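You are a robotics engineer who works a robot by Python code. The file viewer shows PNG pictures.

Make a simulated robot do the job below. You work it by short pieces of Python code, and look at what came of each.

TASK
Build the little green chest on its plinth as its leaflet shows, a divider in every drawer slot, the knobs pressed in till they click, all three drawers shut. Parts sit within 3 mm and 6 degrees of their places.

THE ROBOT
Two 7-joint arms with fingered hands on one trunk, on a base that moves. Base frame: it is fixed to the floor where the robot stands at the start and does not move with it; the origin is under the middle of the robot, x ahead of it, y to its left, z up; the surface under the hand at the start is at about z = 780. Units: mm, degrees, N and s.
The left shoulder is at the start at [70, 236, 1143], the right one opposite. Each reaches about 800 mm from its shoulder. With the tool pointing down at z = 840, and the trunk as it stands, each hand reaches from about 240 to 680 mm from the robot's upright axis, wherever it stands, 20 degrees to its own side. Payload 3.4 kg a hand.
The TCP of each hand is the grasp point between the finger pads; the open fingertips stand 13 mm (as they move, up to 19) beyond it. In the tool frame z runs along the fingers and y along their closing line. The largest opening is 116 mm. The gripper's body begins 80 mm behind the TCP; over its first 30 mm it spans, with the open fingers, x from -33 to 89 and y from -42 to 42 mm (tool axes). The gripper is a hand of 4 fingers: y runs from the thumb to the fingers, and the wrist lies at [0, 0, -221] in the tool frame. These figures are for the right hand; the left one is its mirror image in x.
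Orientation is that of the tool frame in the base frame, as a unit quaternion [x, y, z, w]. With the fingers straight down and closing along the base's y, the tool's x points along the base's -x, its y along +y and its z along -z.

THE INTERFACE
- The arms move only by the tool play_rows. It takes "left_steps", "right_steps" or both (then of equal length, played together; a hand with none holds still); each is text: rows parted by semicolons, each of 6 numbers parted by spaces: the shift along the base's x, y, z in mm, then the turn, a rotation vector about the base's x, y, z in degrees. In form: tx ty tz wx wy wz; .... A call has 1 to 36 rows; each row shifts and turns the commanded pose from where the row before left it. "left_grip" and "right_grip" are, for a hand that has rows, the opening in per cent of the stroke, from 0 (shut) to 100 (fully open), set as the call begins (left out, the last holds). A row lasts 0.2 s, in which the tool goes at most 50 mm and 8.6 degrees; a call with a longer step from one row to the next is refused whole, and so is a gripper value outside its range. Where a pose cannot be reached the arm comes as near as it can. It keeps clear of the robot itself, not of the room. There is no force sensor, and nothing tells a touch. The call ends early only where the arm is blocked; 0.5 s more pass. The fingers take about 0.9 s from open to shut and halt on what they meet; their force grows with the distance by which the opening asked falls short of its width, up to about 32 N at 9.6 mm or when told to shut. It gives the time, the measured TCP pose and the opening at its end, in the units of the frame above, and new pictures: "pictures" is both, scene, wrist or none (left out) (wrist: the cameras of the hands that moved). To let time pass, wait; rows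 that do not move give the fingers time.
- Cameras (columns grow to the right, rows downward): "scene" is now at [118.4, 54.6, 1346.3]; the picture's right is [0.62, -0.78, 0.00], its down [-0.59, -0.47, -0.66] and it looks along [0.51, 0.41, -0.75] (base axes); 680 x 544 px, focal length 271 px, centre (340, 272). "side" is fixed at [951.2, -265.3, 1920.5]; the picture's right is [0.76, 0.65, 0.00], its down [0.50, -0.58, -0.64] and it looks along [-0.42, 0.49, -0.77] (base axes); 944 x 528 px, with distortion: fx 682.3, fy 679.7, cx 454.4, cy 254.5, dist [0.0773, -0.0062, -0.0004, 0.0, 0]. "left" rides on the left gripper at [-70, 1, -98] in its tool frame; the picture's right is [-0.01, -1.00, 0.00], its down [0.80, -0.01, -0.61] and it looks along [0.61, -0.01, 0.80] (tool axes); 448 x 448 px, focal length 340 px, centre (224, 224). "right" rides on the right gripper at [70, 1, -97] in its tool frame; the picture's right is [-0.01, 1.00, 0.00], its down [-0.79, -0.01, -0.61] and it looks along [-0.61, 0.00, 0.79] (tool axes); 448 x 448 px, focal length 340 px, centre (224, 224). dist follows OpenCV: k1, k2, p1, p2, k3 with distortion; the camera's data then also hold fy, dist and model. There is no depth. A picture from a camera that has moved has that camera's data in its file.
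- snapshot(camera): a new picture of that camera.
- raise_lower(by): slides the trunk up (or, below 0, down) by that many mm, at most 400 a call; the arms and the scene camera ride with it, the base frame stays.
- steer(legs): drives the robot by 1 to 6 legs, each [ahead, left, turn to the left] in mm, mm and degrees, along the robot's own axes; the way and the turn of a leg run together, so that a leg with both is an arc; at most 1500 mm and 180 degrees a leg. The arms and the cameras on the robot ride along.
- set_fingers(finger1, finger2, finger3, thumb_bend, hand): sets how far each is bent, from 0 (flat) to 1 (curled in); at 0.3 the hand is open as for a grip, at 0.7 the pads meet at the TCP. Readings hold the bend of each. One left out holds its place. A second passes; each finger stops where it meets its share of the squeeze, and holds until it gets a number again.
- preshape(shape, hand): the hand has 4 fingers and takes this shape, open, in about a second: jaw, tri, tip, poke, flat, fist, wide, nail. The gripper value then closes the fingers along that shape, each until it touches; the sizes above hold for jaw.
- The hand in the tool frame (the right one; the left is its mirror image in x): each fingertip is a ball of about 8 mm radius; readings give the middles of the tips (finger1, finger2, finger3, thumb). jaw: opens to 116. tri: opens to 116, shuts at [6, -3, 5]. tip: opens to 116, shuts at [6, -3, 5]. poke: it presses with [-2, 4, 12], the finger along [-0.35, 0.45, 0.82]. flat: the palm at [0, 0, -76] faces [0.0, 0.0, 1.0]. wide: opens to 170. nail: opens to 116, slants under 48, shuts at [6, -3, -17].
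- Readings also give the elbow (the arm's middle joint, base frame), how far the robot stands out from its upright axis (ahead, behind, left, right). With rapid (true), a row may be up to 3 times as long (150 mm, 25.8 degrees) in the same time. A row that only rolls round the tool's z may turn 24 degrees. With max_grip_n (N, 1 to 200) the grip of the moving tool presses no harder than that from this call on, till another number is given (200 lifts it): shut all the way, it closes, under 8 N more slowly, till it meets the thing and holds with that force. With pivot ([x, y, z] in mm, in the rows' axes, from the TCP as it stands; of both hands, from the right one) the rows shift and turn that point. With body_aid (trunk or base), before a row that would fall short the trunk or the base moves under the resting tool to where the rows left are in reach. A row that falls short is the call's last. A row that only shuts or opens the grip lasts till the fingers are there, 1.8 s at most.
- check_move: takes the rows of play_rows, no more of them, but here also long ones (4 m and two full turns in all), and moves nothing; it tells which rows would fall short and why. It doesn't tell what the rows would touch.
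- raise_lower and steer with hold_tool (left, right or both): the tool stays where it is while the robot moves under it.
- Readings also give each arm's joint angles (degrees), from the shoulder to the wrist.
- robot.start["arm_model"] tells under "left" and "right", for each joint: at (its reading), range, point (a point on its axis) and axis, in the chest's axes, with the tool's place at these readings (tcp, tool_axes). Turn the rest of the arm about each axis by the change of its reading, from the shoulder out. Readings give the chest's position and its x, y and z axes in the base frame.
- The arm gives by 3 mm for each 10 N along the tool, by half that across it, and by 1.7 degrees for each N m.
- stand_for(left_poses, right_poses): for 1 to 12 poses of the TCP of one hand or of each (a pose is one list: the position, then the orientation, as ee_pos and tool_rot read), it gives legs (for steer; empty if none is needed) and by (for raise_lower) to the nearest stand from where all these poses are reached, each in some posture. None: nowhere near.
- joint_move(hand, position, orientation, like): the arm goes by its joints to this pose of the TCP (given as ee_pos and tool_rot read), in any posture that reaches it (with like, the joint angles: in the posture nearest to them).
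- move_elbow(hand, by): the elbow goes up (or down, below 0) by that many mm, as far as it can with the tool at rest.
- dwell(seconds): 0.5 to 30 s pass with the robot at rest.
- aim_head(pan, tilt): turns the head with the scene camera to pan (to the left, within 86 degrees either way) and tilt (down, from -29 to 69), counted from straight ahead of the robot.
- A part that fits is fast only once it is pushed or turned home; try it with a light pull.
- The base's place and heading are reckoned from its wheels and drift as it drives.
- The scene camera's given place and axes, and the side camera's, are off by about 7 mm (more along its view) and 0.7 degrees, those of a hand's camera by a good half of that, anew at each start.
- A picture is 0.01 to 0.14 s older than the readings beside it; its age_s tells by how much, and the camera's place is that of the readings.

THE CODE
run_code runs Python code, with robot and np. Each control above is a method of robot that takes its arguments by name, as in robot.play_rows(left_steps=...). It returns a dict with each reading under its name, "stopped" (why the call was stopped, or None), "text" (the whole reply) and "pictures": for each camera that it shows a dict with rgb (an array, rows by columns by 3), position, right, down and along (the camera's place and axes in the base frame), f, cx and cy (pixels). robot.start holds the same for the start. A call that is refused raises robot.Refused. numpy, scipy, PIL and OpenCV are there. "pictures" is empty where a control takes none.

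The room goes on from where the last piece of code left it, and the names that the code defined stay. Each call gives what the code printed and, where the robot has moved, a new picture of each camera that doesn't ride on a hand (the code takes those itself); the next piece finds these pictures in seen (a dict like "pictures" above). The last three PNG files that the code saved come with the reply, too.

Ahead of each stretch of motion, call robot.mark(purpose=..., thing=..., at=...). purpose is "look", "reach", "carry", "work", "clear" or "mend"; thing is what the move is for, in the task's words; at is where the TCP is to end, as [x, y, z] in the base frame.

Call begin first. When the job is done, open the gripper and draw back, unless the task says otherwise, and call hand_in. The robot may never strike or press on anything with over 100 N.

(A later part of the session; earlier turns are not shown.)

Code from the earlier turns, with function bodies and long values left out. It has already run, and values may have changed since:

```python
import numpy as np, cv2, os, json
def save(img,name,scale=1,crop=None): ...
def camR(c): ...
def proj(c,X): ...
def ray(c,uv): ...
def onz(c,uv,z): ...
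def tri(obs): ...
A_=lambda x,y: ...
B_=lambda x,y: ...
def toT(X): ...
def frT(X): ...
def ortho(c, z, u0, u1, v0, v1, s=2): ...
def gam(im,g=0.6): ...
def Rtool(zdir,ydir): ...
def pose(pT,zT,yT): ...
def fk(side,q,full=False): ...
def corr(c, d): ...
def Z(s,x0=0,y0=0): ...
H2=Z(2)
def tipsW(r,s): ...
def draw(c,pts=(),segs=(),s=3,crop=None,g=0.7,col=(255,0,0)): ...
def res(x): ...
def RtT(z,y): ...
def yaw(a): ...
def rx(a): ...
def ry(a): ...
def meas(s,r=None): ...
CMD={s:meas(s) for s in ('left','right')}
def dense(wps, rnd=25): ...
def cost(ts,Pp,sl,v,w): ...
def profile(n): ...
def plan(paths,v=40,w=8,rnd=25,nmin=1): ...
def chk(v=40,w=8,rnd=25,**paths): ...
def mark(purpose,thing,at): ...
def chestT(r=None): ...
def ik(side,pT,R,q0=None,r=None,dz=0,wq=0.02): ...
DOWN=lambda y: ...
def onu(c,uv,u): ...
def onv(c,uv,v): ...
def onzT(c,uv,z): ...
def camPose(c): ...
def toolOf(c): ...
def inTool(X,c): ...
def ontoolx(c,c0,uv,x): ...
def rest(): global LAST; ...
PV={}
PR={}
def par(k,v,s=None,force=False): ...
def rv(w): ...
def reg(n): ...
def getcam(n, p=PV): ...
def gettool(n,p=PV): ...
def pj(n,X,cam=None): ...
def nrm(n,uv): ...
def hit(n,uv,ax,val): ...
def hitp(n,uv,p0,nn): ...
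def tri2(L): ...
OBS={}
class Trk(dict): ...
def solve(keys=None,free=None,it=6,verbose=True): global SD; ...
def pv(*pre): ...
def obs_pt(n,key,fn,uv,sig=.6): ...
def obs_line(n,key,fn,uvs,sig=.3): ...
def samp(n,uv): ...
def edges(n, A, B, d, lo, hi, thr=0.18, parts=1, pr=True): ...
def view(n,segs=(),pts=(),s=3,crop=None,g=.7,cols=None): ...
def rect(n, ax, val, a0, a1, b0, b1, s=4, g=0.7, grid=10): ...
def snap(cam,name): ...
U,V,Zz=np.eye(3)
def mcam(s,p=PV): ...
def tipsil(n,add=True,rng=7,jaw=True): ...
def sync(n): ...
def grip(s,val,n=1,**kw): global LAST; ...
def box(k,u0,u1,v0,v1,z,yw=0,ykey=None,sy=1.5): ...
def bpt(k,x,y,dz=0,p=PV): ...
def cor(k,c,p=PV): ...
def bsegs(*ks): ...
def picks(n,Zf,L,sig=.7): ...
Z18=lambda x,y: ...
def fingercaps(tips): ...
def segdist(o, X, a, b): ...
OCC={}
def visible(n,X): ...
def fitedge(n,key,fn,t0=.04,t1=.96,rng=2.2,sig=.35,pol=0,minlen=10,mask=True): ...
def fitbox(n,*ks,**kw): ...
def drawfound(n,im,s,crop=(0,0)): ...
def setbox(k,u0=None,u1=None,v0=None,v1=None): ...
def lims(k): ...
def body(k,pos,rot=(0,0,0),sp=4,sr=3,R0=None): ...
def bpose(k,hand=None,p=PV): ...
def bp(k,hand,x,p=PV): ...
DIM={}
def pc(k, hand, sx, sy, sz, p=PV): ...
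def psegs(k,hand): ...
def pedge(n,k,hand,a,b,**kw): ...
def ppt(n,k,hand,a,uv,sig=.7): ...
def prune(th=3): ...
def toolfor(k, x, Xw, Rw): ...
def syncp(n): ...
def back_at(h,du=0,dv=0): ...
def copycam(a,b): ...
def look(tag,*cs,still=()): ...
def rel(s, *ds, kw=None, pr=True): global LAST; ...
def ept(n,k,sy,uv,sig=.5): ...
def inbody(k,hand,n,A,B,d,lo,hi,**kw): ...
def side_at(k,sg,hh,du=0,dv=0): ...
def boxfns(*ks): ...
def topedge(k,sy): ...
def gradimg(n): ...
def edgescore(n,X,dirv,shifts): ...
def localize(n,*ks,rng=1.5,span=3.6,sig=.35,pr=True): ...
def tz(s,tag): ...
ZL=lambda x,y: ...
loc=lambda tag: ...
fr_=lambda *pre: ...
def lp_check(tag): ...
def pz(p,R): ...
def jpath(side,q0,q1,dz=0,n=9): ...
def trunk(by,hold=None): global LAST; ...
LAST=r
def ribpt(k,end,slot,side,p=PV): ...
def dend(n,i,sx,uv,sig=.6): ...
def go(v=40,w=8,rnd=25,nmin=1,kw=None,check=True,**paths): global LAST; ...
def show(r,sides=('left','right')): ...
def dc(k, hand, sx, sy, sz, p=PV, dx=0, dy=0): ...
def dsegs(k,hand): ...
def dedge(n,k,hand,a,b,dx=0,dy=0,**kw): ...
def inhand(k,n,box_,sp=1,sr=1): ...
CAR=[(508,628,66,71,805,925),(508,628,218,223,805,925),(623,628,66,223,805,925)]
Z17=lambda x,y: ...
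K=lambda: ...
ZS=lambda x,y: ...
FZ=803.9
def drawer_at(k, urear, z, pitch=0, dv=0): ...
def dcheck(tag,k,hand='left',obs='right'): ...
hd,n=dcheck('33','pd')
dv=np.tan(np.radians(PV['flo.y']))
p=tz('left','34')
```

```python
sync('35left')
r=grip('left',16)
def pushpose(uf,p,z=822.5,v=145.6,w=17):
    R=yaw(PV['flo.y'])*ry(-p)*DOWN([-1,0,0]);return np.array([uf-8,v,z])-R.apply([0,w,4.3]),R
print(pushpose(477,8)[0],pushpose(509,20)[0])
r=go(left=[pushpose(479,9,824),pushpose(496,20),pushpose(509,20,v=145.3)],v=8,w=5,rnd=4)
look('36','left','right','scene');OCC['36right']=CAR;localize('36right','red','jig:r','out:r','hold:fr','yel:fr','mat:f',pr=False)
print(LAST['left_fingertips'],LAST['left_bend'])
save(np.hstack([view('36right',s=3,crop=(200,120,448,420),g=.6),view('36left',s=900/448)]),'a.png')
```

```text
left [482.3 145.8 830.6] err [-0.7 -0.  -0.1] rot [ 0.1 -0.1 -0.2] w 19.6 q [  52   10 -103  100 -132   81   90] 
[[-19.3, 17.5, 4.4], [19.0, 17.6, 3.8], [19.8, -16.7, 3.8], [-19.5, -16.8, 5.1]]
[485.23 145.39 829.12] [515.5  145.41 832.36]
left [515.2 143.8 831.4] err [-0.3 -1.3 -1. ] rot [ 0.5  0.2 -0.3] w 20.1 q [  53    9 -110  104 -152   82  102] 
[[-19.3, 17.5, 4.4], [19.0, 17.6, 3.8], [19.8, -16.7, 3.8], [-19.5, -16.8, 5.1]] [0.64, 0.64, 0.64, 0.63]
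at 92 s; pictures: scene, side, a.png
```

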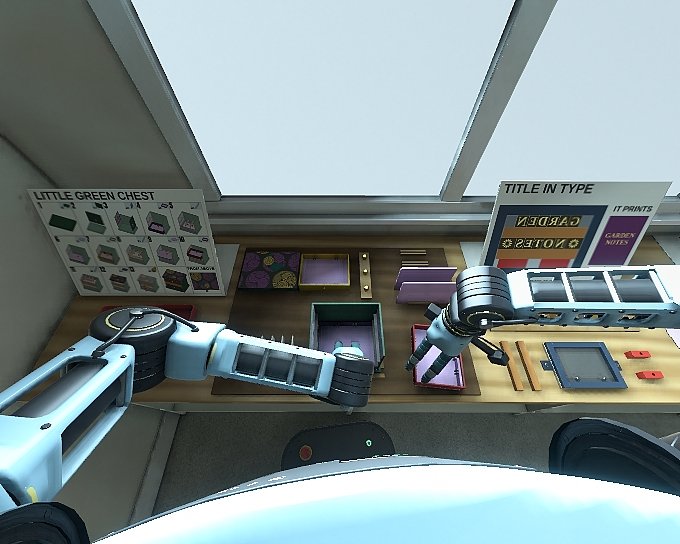

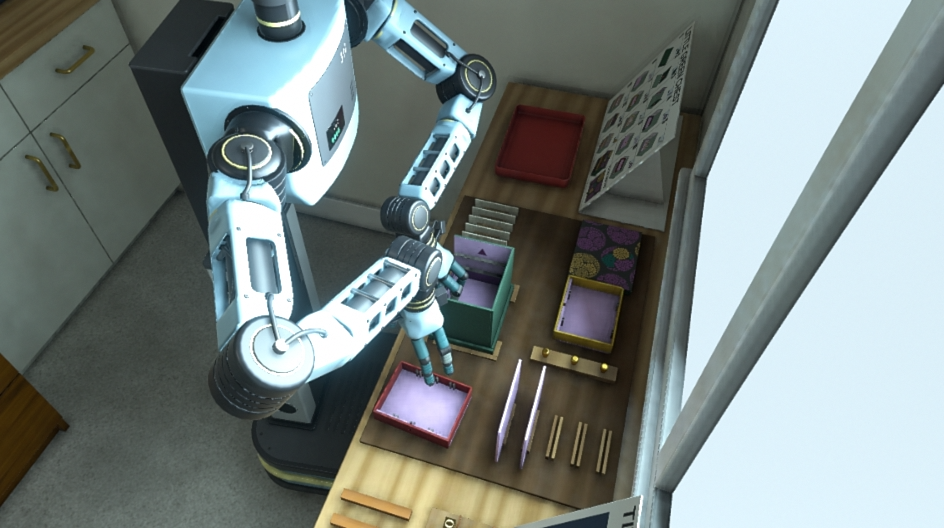

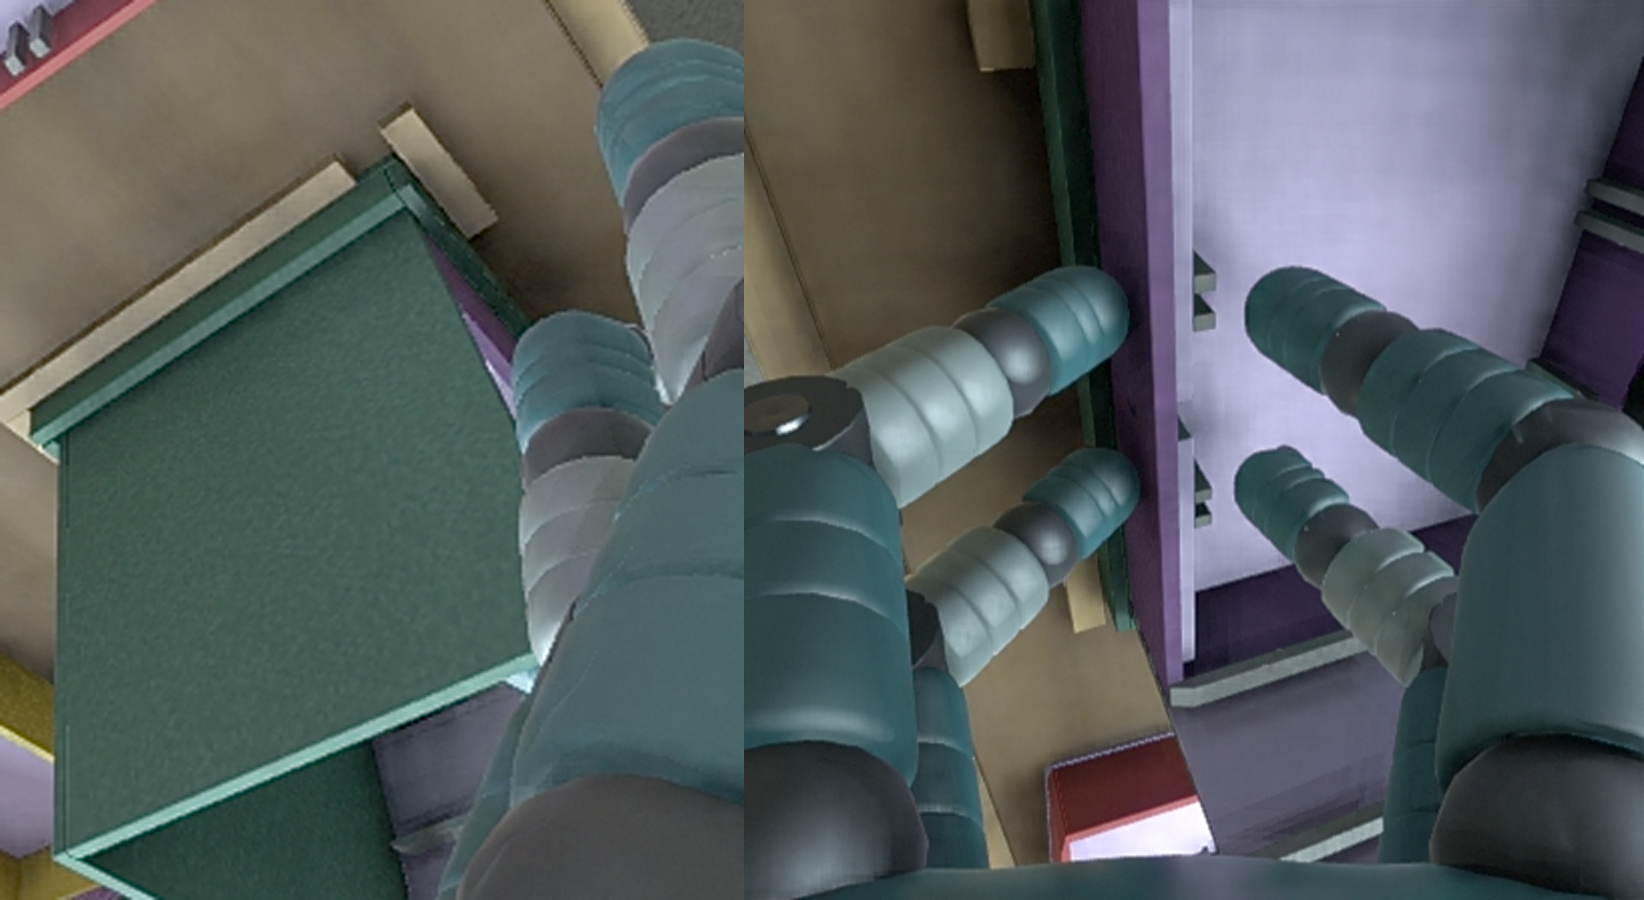

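```python
h='36left';OCC[h]=[]
def newdrawer(k,u,v,z,yw,like='pur'):
    box(k,u-55.8,u+55.8,v-72.35,v+72.35,z,yw=yw,sy=1);PR[k+'.a']=(55.78,.1);PR[k+'.b']=(72.35,.1);PR[k+'.z']=(z,.3)
newdrawer('P2',564.6,145,833.8,-.7)
OCC[h]=[(509,620,73,217,804,833.7)]
localize(h,'out:f','red:b','mat:f',{'rpf':lambda p:(pc('RP',None,-1,-1,.05,p),pc('RP',None,-1,-1,.6,p))},span=2)
OCC[h]=[]
fitedge(h,'P2:f',boxfns('P2:f')['P2:f'],rng=4,t0=.1,t1=.9,mask=False);solve(loc('36left'),fr_('i_36left','P2'))
print(lims('P2'),PV['P2.y'],gettool(h)[0])
o=edges(h,bpt('P2',-55.8,60),bpt('P2',-55.8,35),U,-3,12);o=edges(h,bpt('P2',-55.8,-45),bpt('P2',-55.8,-62),U,-3,12)
for sl in (22,-22): o=edges(h,bpt('P2',-45.8,sl,-6.9),bpt('P2',-44,sl,-6.9),V,-9,9,thr=.2)
save(view(h,s=10,crop=(205,115,255,185),g=.55),'a.png')
```

```text
36left ['out:f', 'mat:f', 'rpf'] rms 1.49 shift [-0.58  1.5  -0.84] [514.71 146.17 829.89]
rms 1.29 n 4 bad: [(('36left', 'rpf'), [-3.0, -1.1])]
[507.87 619.43  72.66 217.36 833.8 ] -0.7542061025405564 [514.71 146.17 829.88]
36left [508.5 193.2 833.8] 0.06(+11.8) 3.78(+11.1) 6.58(-5.1)
36left [507.1  92.3 833.8] 0.04(+7.6) 3.78(+7.1) 6.01(+4.1) 6.86(-20.5) 7.64(+5.3)
36left [519.  167.6 826.9] -5.09(-8.5) -2.19(-14.9) -0.10(+4.8) 4.58(-14.3) 6.83(+4.9) 7.43(+4.4)
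36left [518.5 123.6 826.9] -5.33(-5.1) -2.26(-11.8) 1.05(+9.5) 4.33(-8.7) 7.86(+2.9) 8.77(+2.6)
at 92 s; pictures: a.png
```

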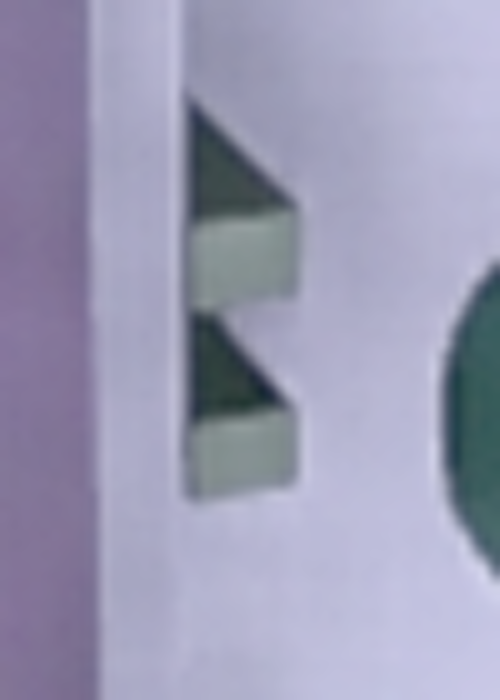

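```python
sync(h)
r=rel('left',(1,0,0),(1.2,0,0))
look('37','left');h='37left';OCC[h]=[(509,620,73,217,804,833.7)]
localize(h,'out:f','mat:f',span=2,pr=False)
for k in loc('36left'): del OBS[k]
OCC[h]=[];fitedge(h,'P2:f',boxfns('P2:f')['P2:f'],rng=8,t0=.1,t1=.9,mask=False,pol=0);solve(loc(h),fr_('i_'+h,'P2'));print(lims('P2'),gettool(h)[0])
o=edges(h,bpt('P2',-55.8,60),bpt('P2',-55.8,35),U,-5,12)
LF=yaw(90-.8)*DOWN([-1,0,0]);print('camera side',-LF.as_matrix()[:,0])
sync(h)
path=[([505,147,870],CMD['left'][1]),([470,190,960],yaw(25)*DOWN([-1,0,0])),([520,281,960],yaw(70)*DOWN([-1,0,0])),([535,280,850],LF)]
chk(left=path+[([535,280,812],LF),([535,280,960],LF),([560,122,960],LF),([560,122,830],LF)])
for p in ([535,280,812],[560,122,830],[560,122,960],[535,436,812]):
    print(p,*ik('left',p,LF,[50,20,-90,100,-120,90,140]))
```

```text
left [516.6 145.5 829.6] err [-0.3 -0.7 -0.3] rot [-0.  -0.1 -0.2] w 20.1 q [  53    9 -109  104 -152   82  101] 
rms 0.12 n 2 bad: []
[505.66 617.22  72.71 217.41 833.8 ] [518.95 145.47 830.57]
37left [506.5 193.5 833.8] -2.84(-3.7) -1.95(+2.6) -0.01(+4.8) 6.58(+12.2) 10.33(+11.2)
camera side [-1.    0.01 -0.  ]
27 rows: every row is in reach
left fingertips at the last pose, as now bent (base frame): [[454.0, 311.0, 826.0], [489.0, 326.0, 826.0], [476.0, 357.0, 826.0], [440.0, 343.0, 826.0]]
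[535, 280, 812] [  43.45   34.    -87.79  104.34 -133.86   77.24  157.08] 0.006854357405619913 [ 406.15  542.39 1119.78]
[560, 122, 830] [  46.84    2.82  -88.51   81.2  -132.61   83.    162.9 ] 0.006145494952442619 [ 455.92  402.95 1107.64]
[560, 122, 960] [  55.42    4.48  -79.44   97.46 -123.75  100.2   169.  ] 0.006637187521980425 [ 483.22  414.55 1143.3 ]
[535, 436, 812] [  44.58   58.87  -86.8   108.18 -125.56   64.64  139.26] 0.009897122699555595 [ 345.74  625.84 1178.42]
at 93 s; pictures: scene, side
```

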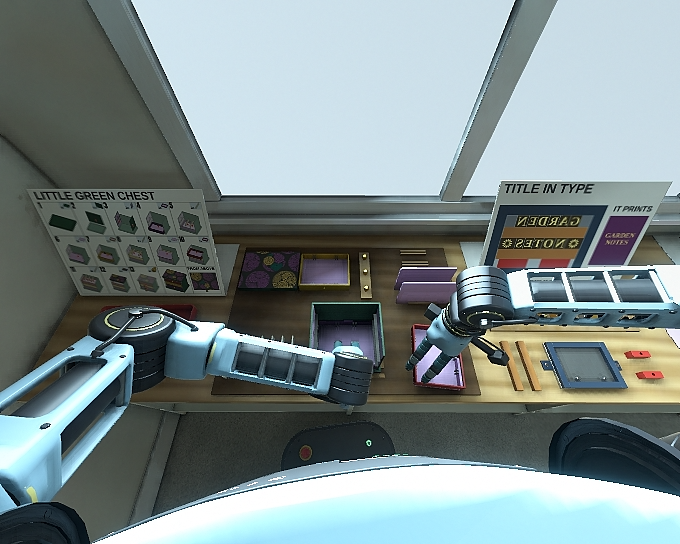

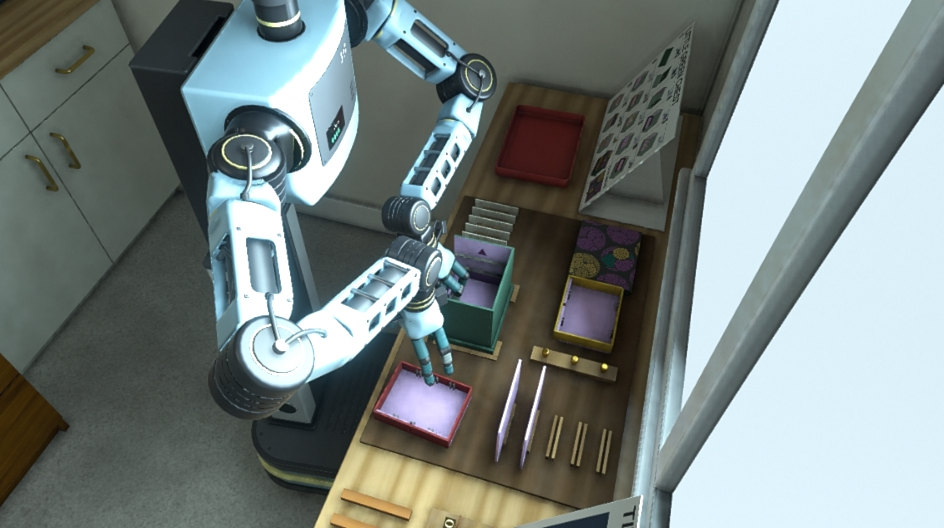

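```python
for k in loc('37left'): del OBS[k]
PV['P2.u'],PV['P2.v'],PV['P2.y']=565.7,145,-.7
CMD['left']=(np.array([516.7,145.7,829.9]),CMD['left'][1])
mark('clear','purple drawer',[478,150,945])
path=[([478,148,948],yaw(8)*ry(-12)*DOWN([-1,0,0])),([510,310,945],yaw(55)*DOWN([-1,0,0])),([542,436,880],LF),([542,436,836],LF)]
r=go(left=[([506,146,858],CMD['left'][1])],v=16)
mark('reach','divider',[542,436,812])
r=go(left=path,v=42,kw=dict(left_grip=6))
look('38','left');h='38left';OCC[h]=[]
tipsil(h,rng=4,add=False);localize(h,'d2:lrfb','d3:lr','d4:lr','d1:lr','lid:fl','mat:l')
print(LAST['left_fingertips'])
save(drawfound(h,view(h,s=2),2,np.zeros(2)),'a.png')
```

```text
left [507.1 147.3 858.1] err [1.1 1.3 0.1] rot [ 0.1 -0.1 -0.2] w 20.1 q [  54   10 -108  110 -151   87  102] 
left [544.  438.2 839. ] err [2.  2.2 3. ] rot [ 0.1 -0.  -0.1] w 6.8 q [  41   60  -78  112 -125   71  138] 
38left ['d2:l', 'd2:r', 'd3:l', 'd3:r', 'd4:l', 'd4:r', 'd1:l', 'd1:r', 'lid:f', 'mat:l'] rms 1.72 shift [-1.28 -0.8  -0.48] [543.23 437.88 838.39]
[[-19.2, 10.9, 3.9], [19.3, 12.2, 5.9], [19.0, -11.7, 5.0], [-18.4, -10.9, 4.6]]
at 99 s; pictures: scene, side, a.png
```

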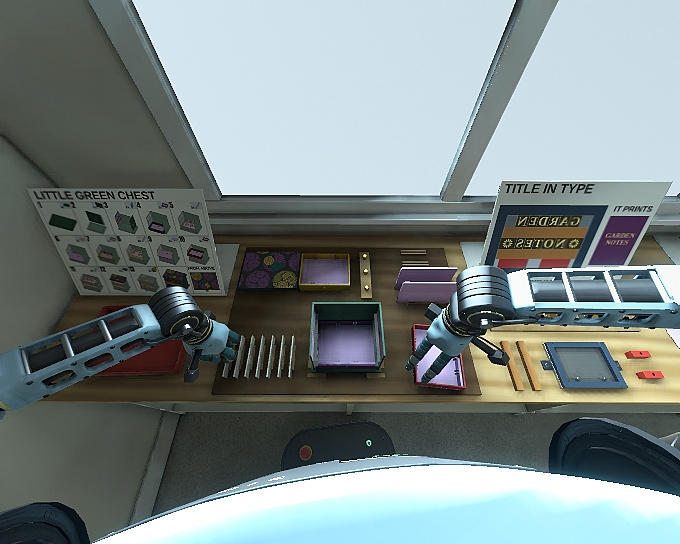

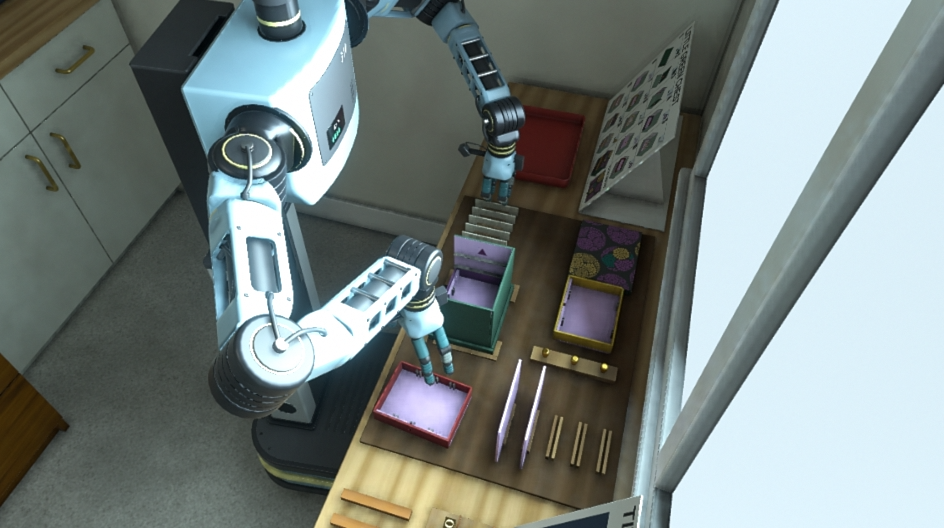

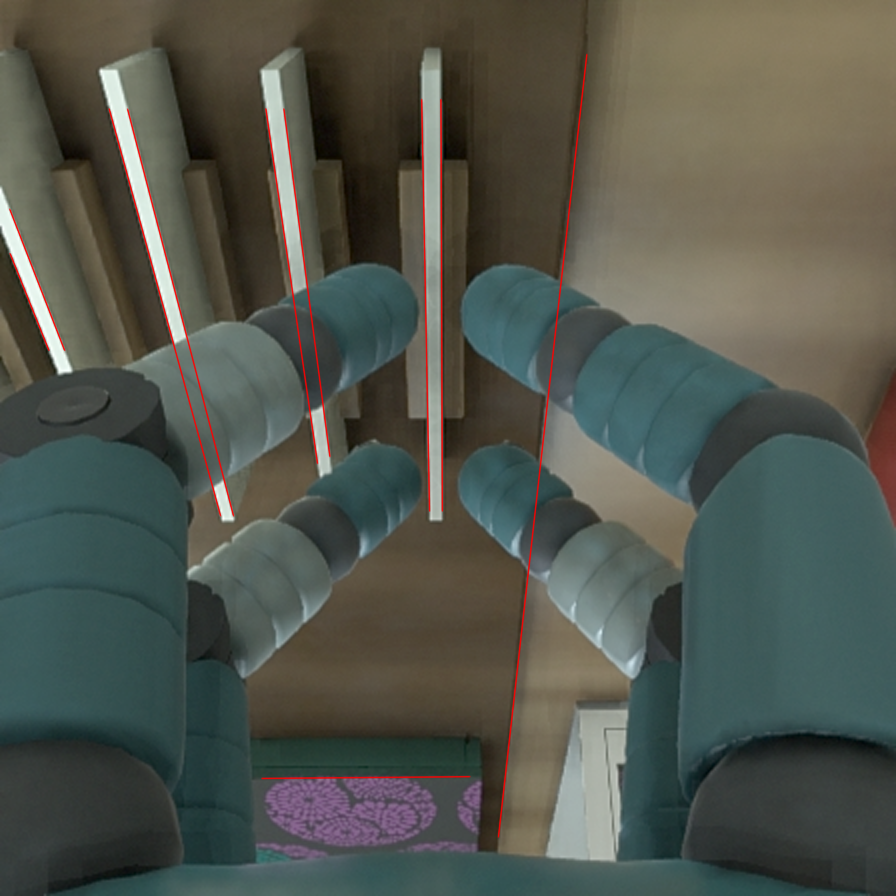

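```python
OBS.pop((h,'mat:l'),None);OBS.pop((h,'lid:f'),None)
dend(h,1,-1,H2(431,69.5));dend(h,1,1,H2(436,520));dend(h,2,-1,H2(270,69.5));dend(h,3,-1,H2(110,69));dend(h,3,1,H2(228,520))
solve();fitbox(h,'lid:f');solve(verbose=False);pv('d1','d2','lid','m_left');print(gettool(h)[0])
save(view(h,s=10,crop=(40,15,230,50),g=.55),'a.png')
```

```text
rms 0.67 n 586 bad: [(('2right', 'tip3'), [-0.8, -0.5, -0.3, 0.2]), (('0side', 'red.fr'), [-0.1, -3.5])]
d1.u=543.92±0.33  d1.v=436.42±0.24  d1.a=50.08±0.12  d1.b=1.60±0.04  d1.z=811.01±0.28  d1.y=-0.86±0.11
d2.u=543.71±0.29  d2.v=410.36±0.22  d2.a=50.10±0.12  d2.b=1.57±0.03  d2.z=811.02±0.28  d2.y=-0.84±0.08
lid.u=801.62±0.53  lid.v=366.56±0.54  lid.a=65.03±0.39  lid.b=84.90±0.37  lid.z=803.59±0.48  lid.y=-0.55±0.16
m_left0=1.70±0.16  m_left1=0.35±0.16  m_left2=1.01±0.22  m_left3=-0.14±0.05  m_left4=-0.08±0.05  m_left5=0.27±0.04
[544.78 437.98 838.48]
at 99 s; pictures: a.png
```

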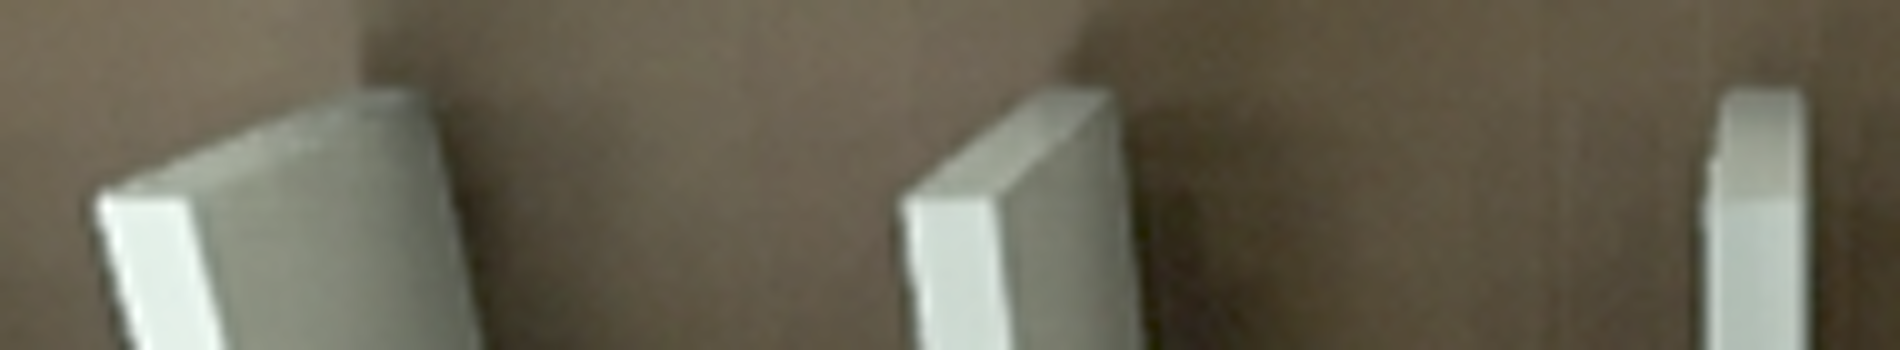

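```python
sync(h);G=bpt('d1',0,0,-0.3);d=G-CMD['left'][0]
r=rel('left',(d[0]*.7,d[1]*.7,-9),(d[0]*.3,d[1]*.3,-9),(0,0,(d[2]+18)*.65),(0,0,(d[2]+18)*.35))
look('39','left');h='39left';localize(h,'d2:lr','d3:lr','d4:lr','d1:lr','lid:f',span=2.4)
print(gettool(h)[0]-G)
if np.abs(gettool(h)[0]-G)[1:].max()<2:
    r=grip('left',0,max_grip_n=10);look('40','left')
    save(view('40left',s=2),'a.png')
```

```text
left [543.8 435.3 810.6] err [-0.1 -1.1 -0.1] rot [ 0.  -0.1 -0.2] w 6.8 q [  39   57  -79  107 -127   68  137] 
39left ['d3:l', 'd3:r', 'd1:l', 'd1:r'] rms 0.7 shift [0.   0.08 0.32] [543.76 435.92 810.62]
[-0.15 -0.5  -0.1 ]
left [543.8 435.7 810.4] err [-0.2 -0.7 -0.3] rot [ 0.  -0.1 -0.2] w 0.1 q [  39   57  -79  107 -127   68  137] 
[[-18.7, 7.8, 3.9], [18.7, 8.1, 4.9], [18.8, -6.4, 5.3], [-18.0, -6.7, 4.4]]
at 101 s; pictures: scene, side, a.png
```

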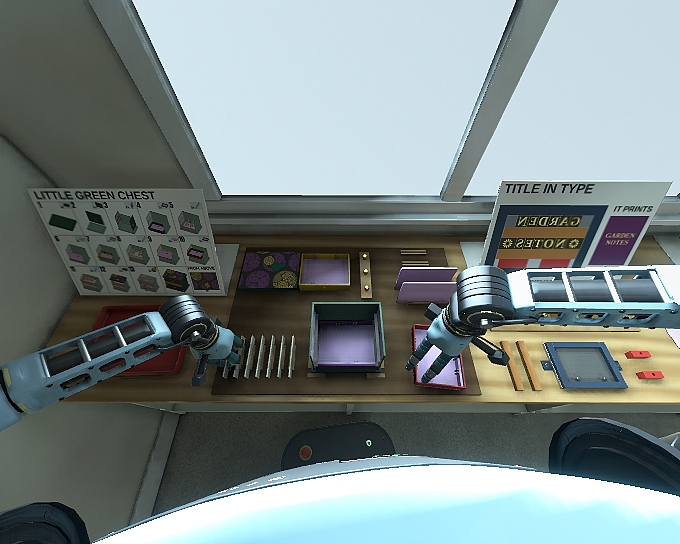

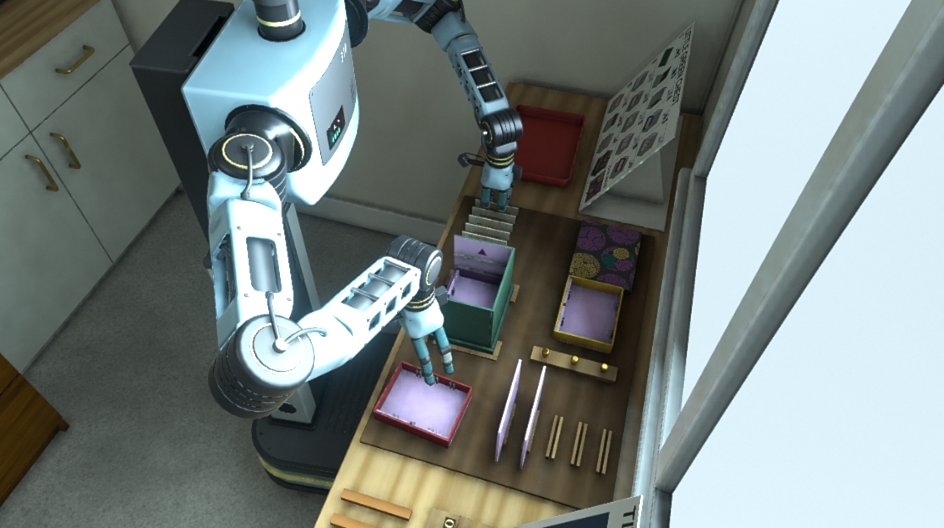

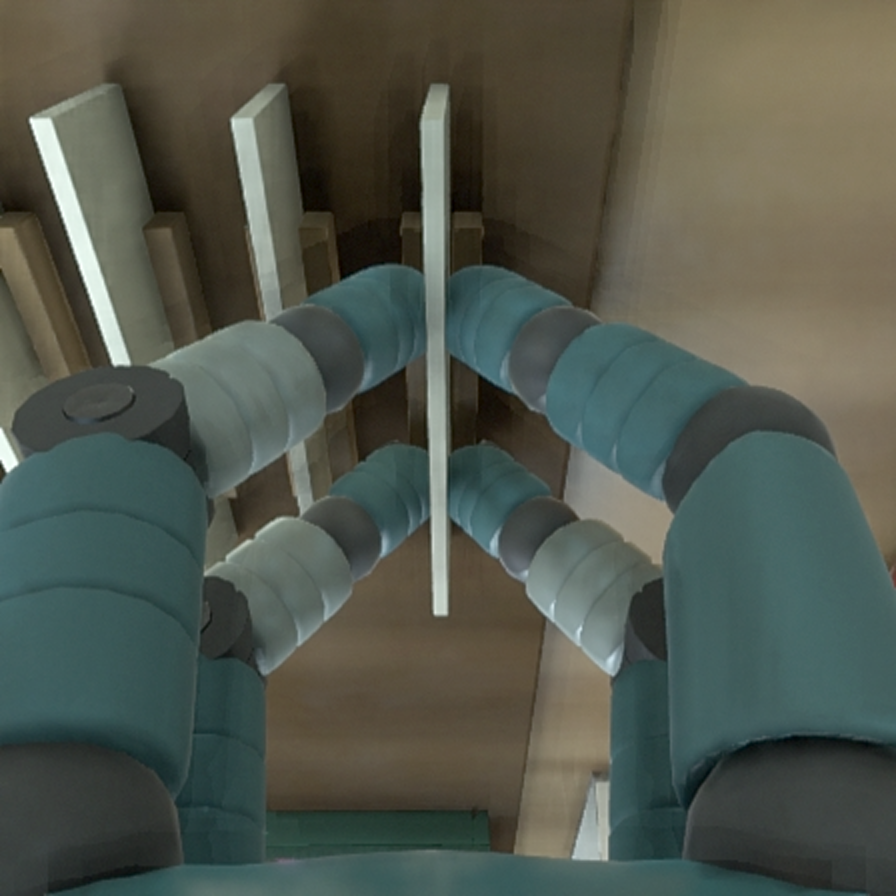

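```python
par('DV.W',100.1,.25);par('DV.T',3.15,.08);par('DV.H',23.2,.7)
mark('carry','divider',[568,124,843])
LR=rx(-8)*LF;p0=CMD['left'][0]
r=go(left=[(p0+[0,0,14],CMD['left'][1])],v=8)
r=go(left=[([546,425,900],LF),([552,270,968],rx(-3)*LF),([562,135,968],LR),([565,127,925],LR),([565.5,126.5,866],LR)],v=40,rnd=30)
look('41','left');h='41left'
save(view(h,s=2.6),'a.png')
```

```text
left [543.  434.6 823.2] err [-1.  -1.8 -1.5] rot [ 0.  -0.1 -0. ] w 0.1 q [  39   58  -78  110 -126   70  138] 
left [566.1 123.7 864.8] err [ 0.6 -2.8 -1.2] rot [ 0.5 -0.   0.1] w 0.1 q [  47    9  -83   91 -131   82  162]
at 105 s; pictures: scene, side, a.png
```

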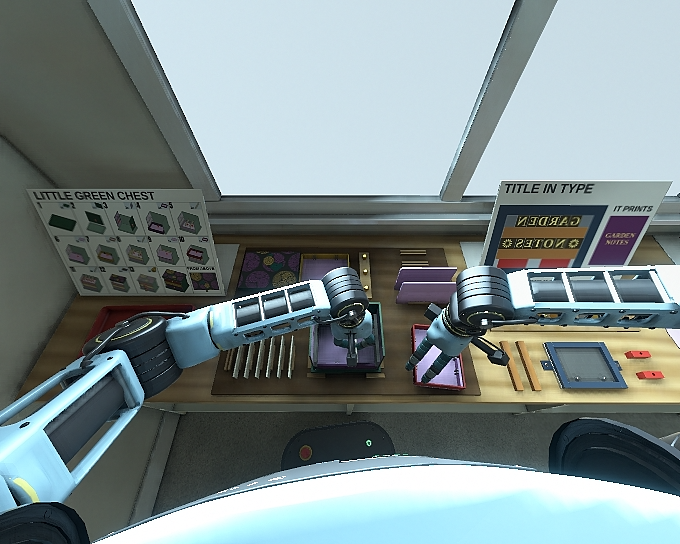

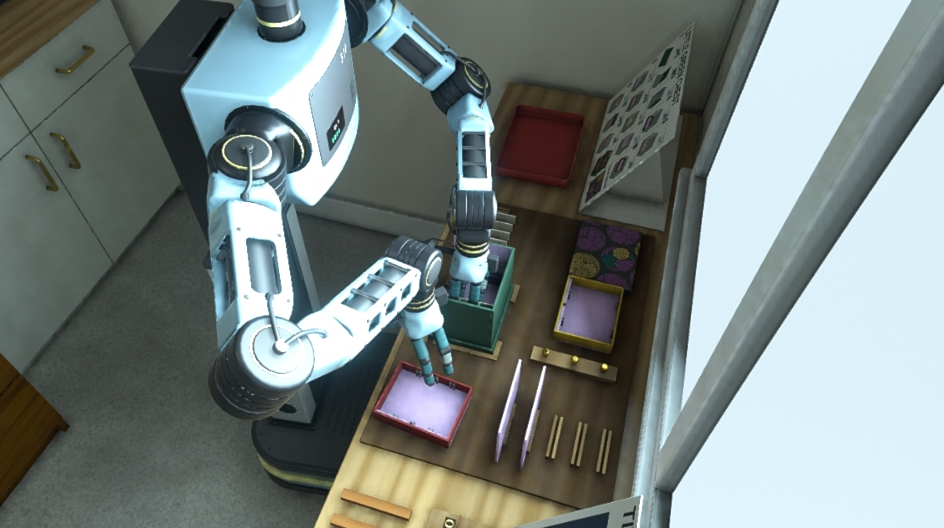

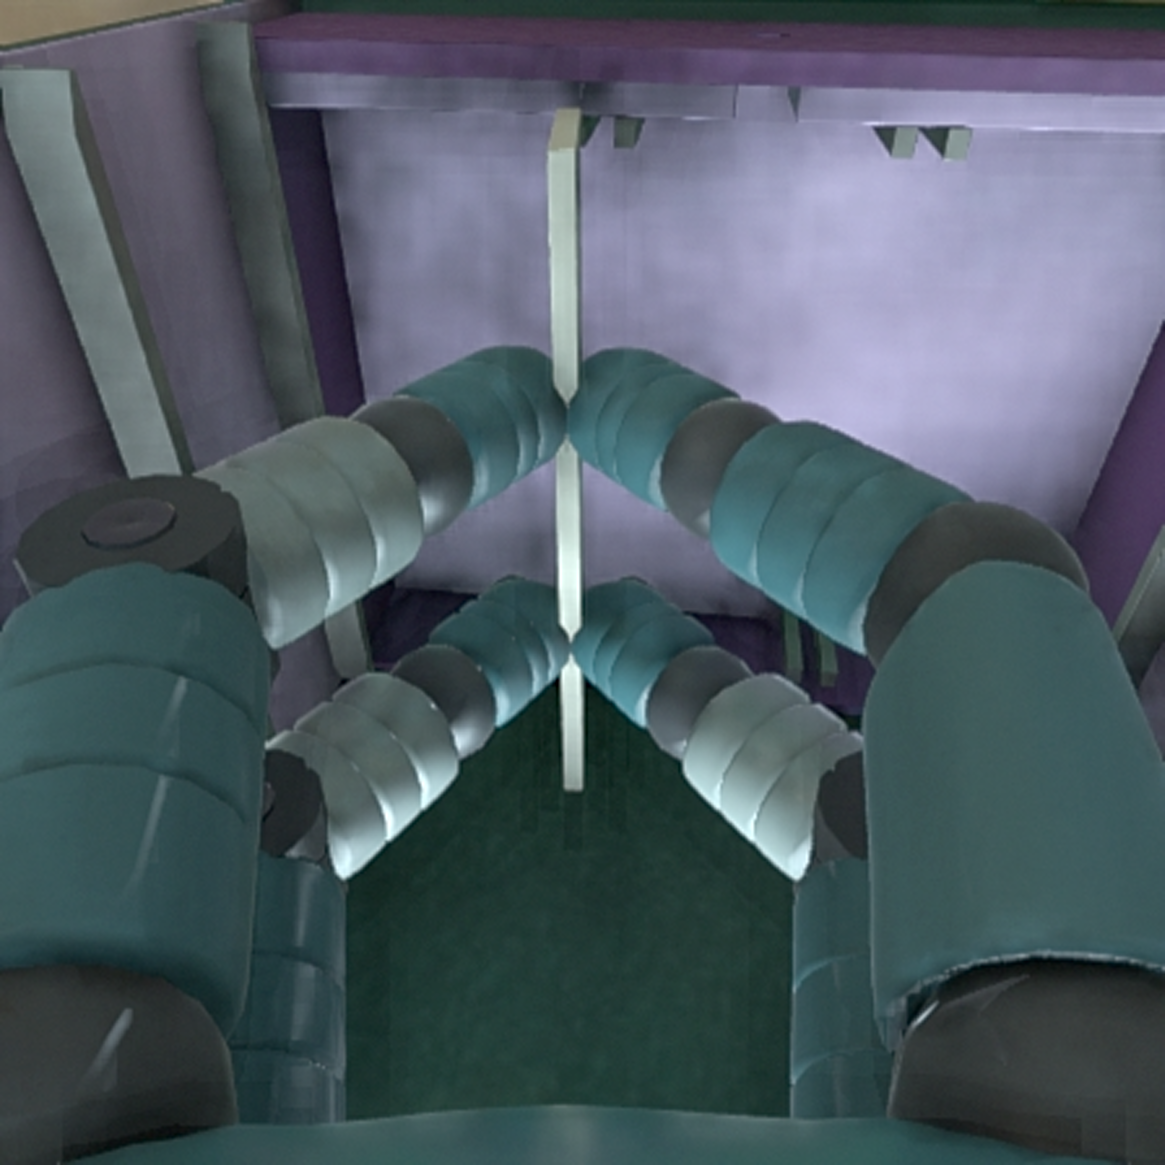

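```python
def divfit(k,h,init=None,pr=True):
    DIM[k]='DV'
    if init is None: body(k,[0,.7,-.3],sp=(1.5,1,2),sr=(4,.7,1))
    else: body(k,bpose(init)[0],[PV[f'{init}.r{i}'] for i in range(3)],sp=(1,1,1.5),sr=(4,.7,1))
    sv=lambda:solve([q for q in OBS if q[0]==h and q[1].startswith(k+'(')],fr_(k+'.'),verbose=False)
    for it,rg in enumerate((5,2,1.3)):
        if it==0: # find the bright top strip first
            for t0,t1,nm in ((.06,.22,'a'),(.9,.98,'b')):
                A,B=pc(k,h,-1,0,0),pc(k,h,1,0,0);Y=bpose(k,h)[1][:,1];A,B=A+(B-A)*t0,A+(B-A)*t1
                offs=np.arange(-3,3.01,.1);f=lambda o:samp(h,pj(h,A+(B-A)*np.linspace(0,1,10)[:,None]+o*Y)).mean()
                sc=[f(o-1.1)+f(o+1.1)+f(o)-f(o-2.3)-f(o+2.3) for o in offs];o=offs[np.argmax(sc)];tm=(t0+t1)-1
                obs_line(h,k+'(c'+nm,lambda p:(pc(k,h,-1,0,0,p),pc(k,h,1,0,0,p)),[pj(h,(A+B)/2+o*Y)],1.5)
            sv()
        for sy in (-1,1):
            for t0,t1,nm in ((.02,.22,'a'),(.86,.98,'b')):
                fitedge(h,f'{k}(t{sy}{nm}',lambda p,sy=sy:(pc(k,h,-1,sy,0,p),pc(k,h,1,sy,0,p)),t0=t0,t1=t1,rng=min(rg,1.6),mask=False,minlen=6)
        fitedge(h,f'{k}(rear',lambda p:(pc(k,h,1,-1,0,p),pc(k,h,1,1,0,p)),t0=.2,t1=.8,rng=rg,mask=False,minlen=2)
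        fitedge(h,f'{k}(ftop',lambda p:(pc(k,h,-1,-1,0,p),pc(k,h,-1,1,0,p)),t0=.2,t1=.8,rng=rg,mask=False,minlen=2)
        if it:
            fitedge(h,f'{k}(fbot',lambda p:(pc(k,h,-1,-1,1,p),pc(k,h,-1,1,1,p)),t0=.2,t1=.8,rng=rg,mask=False,minlen=2)
            for sy in (-1,1): fitedge(h,f'{k}(fs{sy}',lambda p,sy=sy:(pc(k,h,-1,sy,0,p),pc(k,h,-1,sy,1,p)),t0=.15,t1=.9,rng=rg+.5,mask=False,minlen=4,sig=.5)
        sv()
    if pr: print(k,'pos',bpose(k)[0],'rot',np.array([PV[f'{k}.r{i}'] for i in range(3)]),[(q[1][len(k)+1:],float(np.abs(OBS[q](PV)).max().round(1))) for q in OBS if q[0]==h and q[1].startswith(k+'(')])
divfit('da','40left');divfit('db','41left','da')
look('42','left');divfit('dc','42left','db');print(LAST['left_fingertips'])
save(np.hstack([view(n,psegs(k,n),s=8,crop=(200,30,245,75),g=.6) for n,k in(('40left','da'),('41left','db'))]+[view('41left',psegs('db','41left'),s=8,crop=(200,270,245,315),g=.6)]),'a.png')
```

```text
da pos [ 0.42  0.69 -1.82] rot [ 2.42 -0.69 -0.39] [('ca', 0.4), ('cb', 0.0), ('t-1a', 0.9), ('t-1b', 0.6), ('t1a', 0.7), ('t1b', 0.4), ('rear', 0.1), ('ftop', 0.7), ('fbot', 0.5), ('fs-1', 0.5), ('fs1', 0.5)]
db pos [0.58 0.64 1.  ] rot [ 1.55  0.08 -0.54] [('ca', 0.1), ('cb', 0.0), ('t-1a', 1.6), ('t-1b', 1.3), ('t1a', 1.3), ('t1b', 0.8), ('rear', 0.3), ('ftop', 2.4), ('fbot', 0.3), ('fs-1', 0.4), ('fs1', 0.9)]
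dc pos [0.59 0.65 1.17] rot [ 1.58  0.25 -0.55] [('ca', 0.5), ('cb', 0.0), ('t-1a', 1.6), ('t-1b', 1.3), ('t1a', 1.2), ('t1b', 0.8), ('rear', 0.2), ('ftop', 1.7), ('fbot', 0.1), ('fs-1', 0.5), ('fs1', 0.9)]
[[-18.7, 7.8, 3.9], [18.9, 7.1, 4.5], [18.2, -7.0, 3.9], [-18.2, -6.1, 3.9]]
at 105 s; pictures: a.png
```

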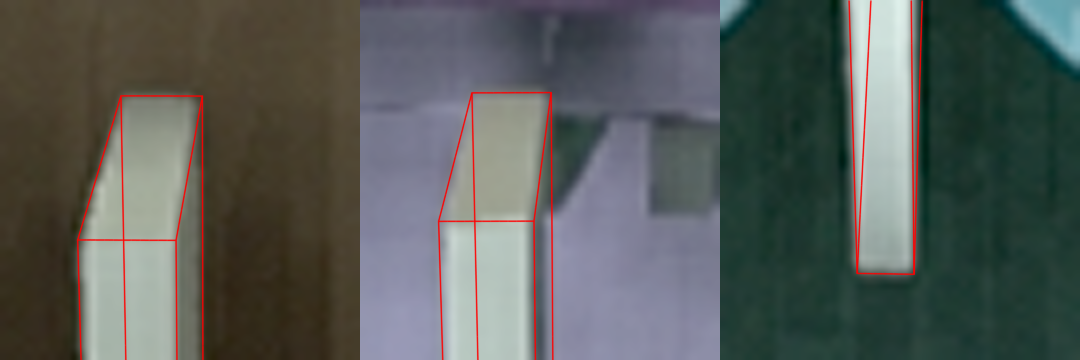

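```python
h='42left'
par('DR.wall',3.8,.15);par('DR.strip',8.7,.3);par('DR.sz',-6.2,.7);par('DR.fl',-24.6,.7);par('DR.side',3.3,.15);par('rib.w',1.5,.05);par('rib.l',12.2,.4);par('rib.lb',6.2,.5)
SLOTS={}
def dfns(k,slots):
    a=lambda p:p[k+'.a'];b=lambda p:p[k+'.b'];F={}
    F[k+'.wall']=lambda p:(bpt(k,-a(p)+p['DR.wall'],60,0,p),bpt(k,-a(p)+p['DR.wall'],-60,0,p))
    for sg in (-1,1):
        F[k+f'.strip{sg}']=lambda p,sg=sg:(bpt(k,-a(p)+p['DR.strip'],sg*42,p['DR.sz'],p),bpt(k,-a(p)+p['DR.strip'],sg*64,p['DR.sz'],p))
        F[k+f'.stripc{sg}']=lambda p,sg=sg:(bpt(k,-a(p)+p['DR.strip'],sg*7,p['DR.sz'],p),bpt(k,-a(p)+p['DR.strip'],sg*15,p['DR.sz'],p))
        F[k+f'.floor{sg}']=lambda p,sg=sg:(bpt(k,-40,sg*(b(p)-p['DR.side']),p['DR.fl'],p),bpt(k,45,sg*(b(p)-p['DR.side']),p['DR.fl'],p))
    for i,sl in enumerate(slots):
        for sd in (-1,1):
            for e in (-1,1):
                F[k+f'.r{i}{sd}{e}']=lambda p,sl=sl,sd=sd,e=e:(bpt(k,-a(p)+p['DR.strip']+.3,sl(p)+sd*p['rib.p']+e*p['rib.w'],p['rib.dz'],p),bpt(k,-a(p)+p['rib.l']-.3,sl(p)+sd*p['rib.p']+e*p['rib.w'],p['rib.dz'],p))
    return F
SL_P=[lambda p:-p['pur.s'],lambda p:p['pur.s']]
def ribsegs(k,slots):
    S=[]
    for sl in slots:
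        for sd in (-1,1):
            for x0,x1 in ((-PV[k+'.a']+PV['DR.strip'],-PV[k+'.a']+PV['rib.l']),(PV[k+'.a']-PV['rib.lb'],PV[k+'.a']-2.7)):
                y=sl(PV)+sd*PV['rib.p'];w=PV['rib.w'];c=[bpt(k,x,y+e*w,PV['rib.dz']) for x,e in ((x0,-1),(x1,-1),(x1,1),(x0,1))];S+=[(c[i],c[(i+1)%4]) for i in range(4)]
    return S
Z26=Z(2.6)
for (sl,sd),uv in zip([(-1,1),(1,-1),(1,1)],[(625,133),(903,141),(955,143)]): obs_pt(h,f'P2rib{sl}{sd}',lambda p,sl=sl,sd=sd:bpt('P2',-p['P2.a']+(p['DR.strip']+p['rib.l'])/2,sl*p['pur.s']+sd*p['rib.p'],p['rib.dz'],p),Z26(*uv),.5)
PR['P2.u']=(565.7,1);PR['P2.v']=(145,2)
F=dfns('P2',SL_P);OCC[h]=[]
solve(loc(h),fr_('P2.','i_'+h),verbose=False)
for it in range(2):
    for key in ('P2.wall','P2.strip1','P2.strip-1','P2.stripc1','P2.floor1','P2.floor-1'): fitedge(h,key,F[key],rng=2.5,minlen=8)
    solve(loc(h),fr_('P2.','i_'+h,'DR.s','DR.fl','rib.l','rib.dz','dc.'))
pv('P2','DR','rib');print(gettool(h)[0])
for sx in (-1,1): print('foot',pc('dc',h,sx,0,1),'slot',bpt('P2',3+sx*50.05,-PV['pur.s'],PV['rib.dz']))
sg=ribsegs('P2',SL_P)+[f(PV) for k,f in F.items() if '.r' not in k]
save(np.vstack([view(h,sg,s=5,crop=(100,10,400,75),g=.6),view(h,sg,s=5,crop=(100,205,400,285),g=.45)]),'a.png')
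```

```text
rms 1.1 n 20 bad: [(('42left', 'P2.stripc1'), [-3.9, -2.8])]
rms 1.11 n 20 bad: [(('42left', 'P2.stripc1'), [-3.9, -3.1])]
P2.u=566.52±0.61  P2.v=144.10±0.72  P2.a=55.77±0.10  P2.b=72.37±0.10  P2.z=833.77±0.29  P2.y=-0.71±0.07
DR.h=29.89  DR.wall=3.80  DR.strip=8.82±0.13  DR.sz=-6.43±0.64  DR.fl=-24.15±0.53  DR.side=3.25±0.14
rib.dz=-6.57±0.70  rib.p=3.36  rib.f=11.06  rib.b=3.76  rib.w=1.50  rib.l=12.84±0.27  rib.lb=6.20
[565.48 123.57 865.37]
foot [516.19 120.32 840.84] slot [519.2  122.52 827.2 ]
foot [616.29 120.39 841.6 ] slot [619.29 121.28 827.2 ]
at 105 s; pictures: a.png
```

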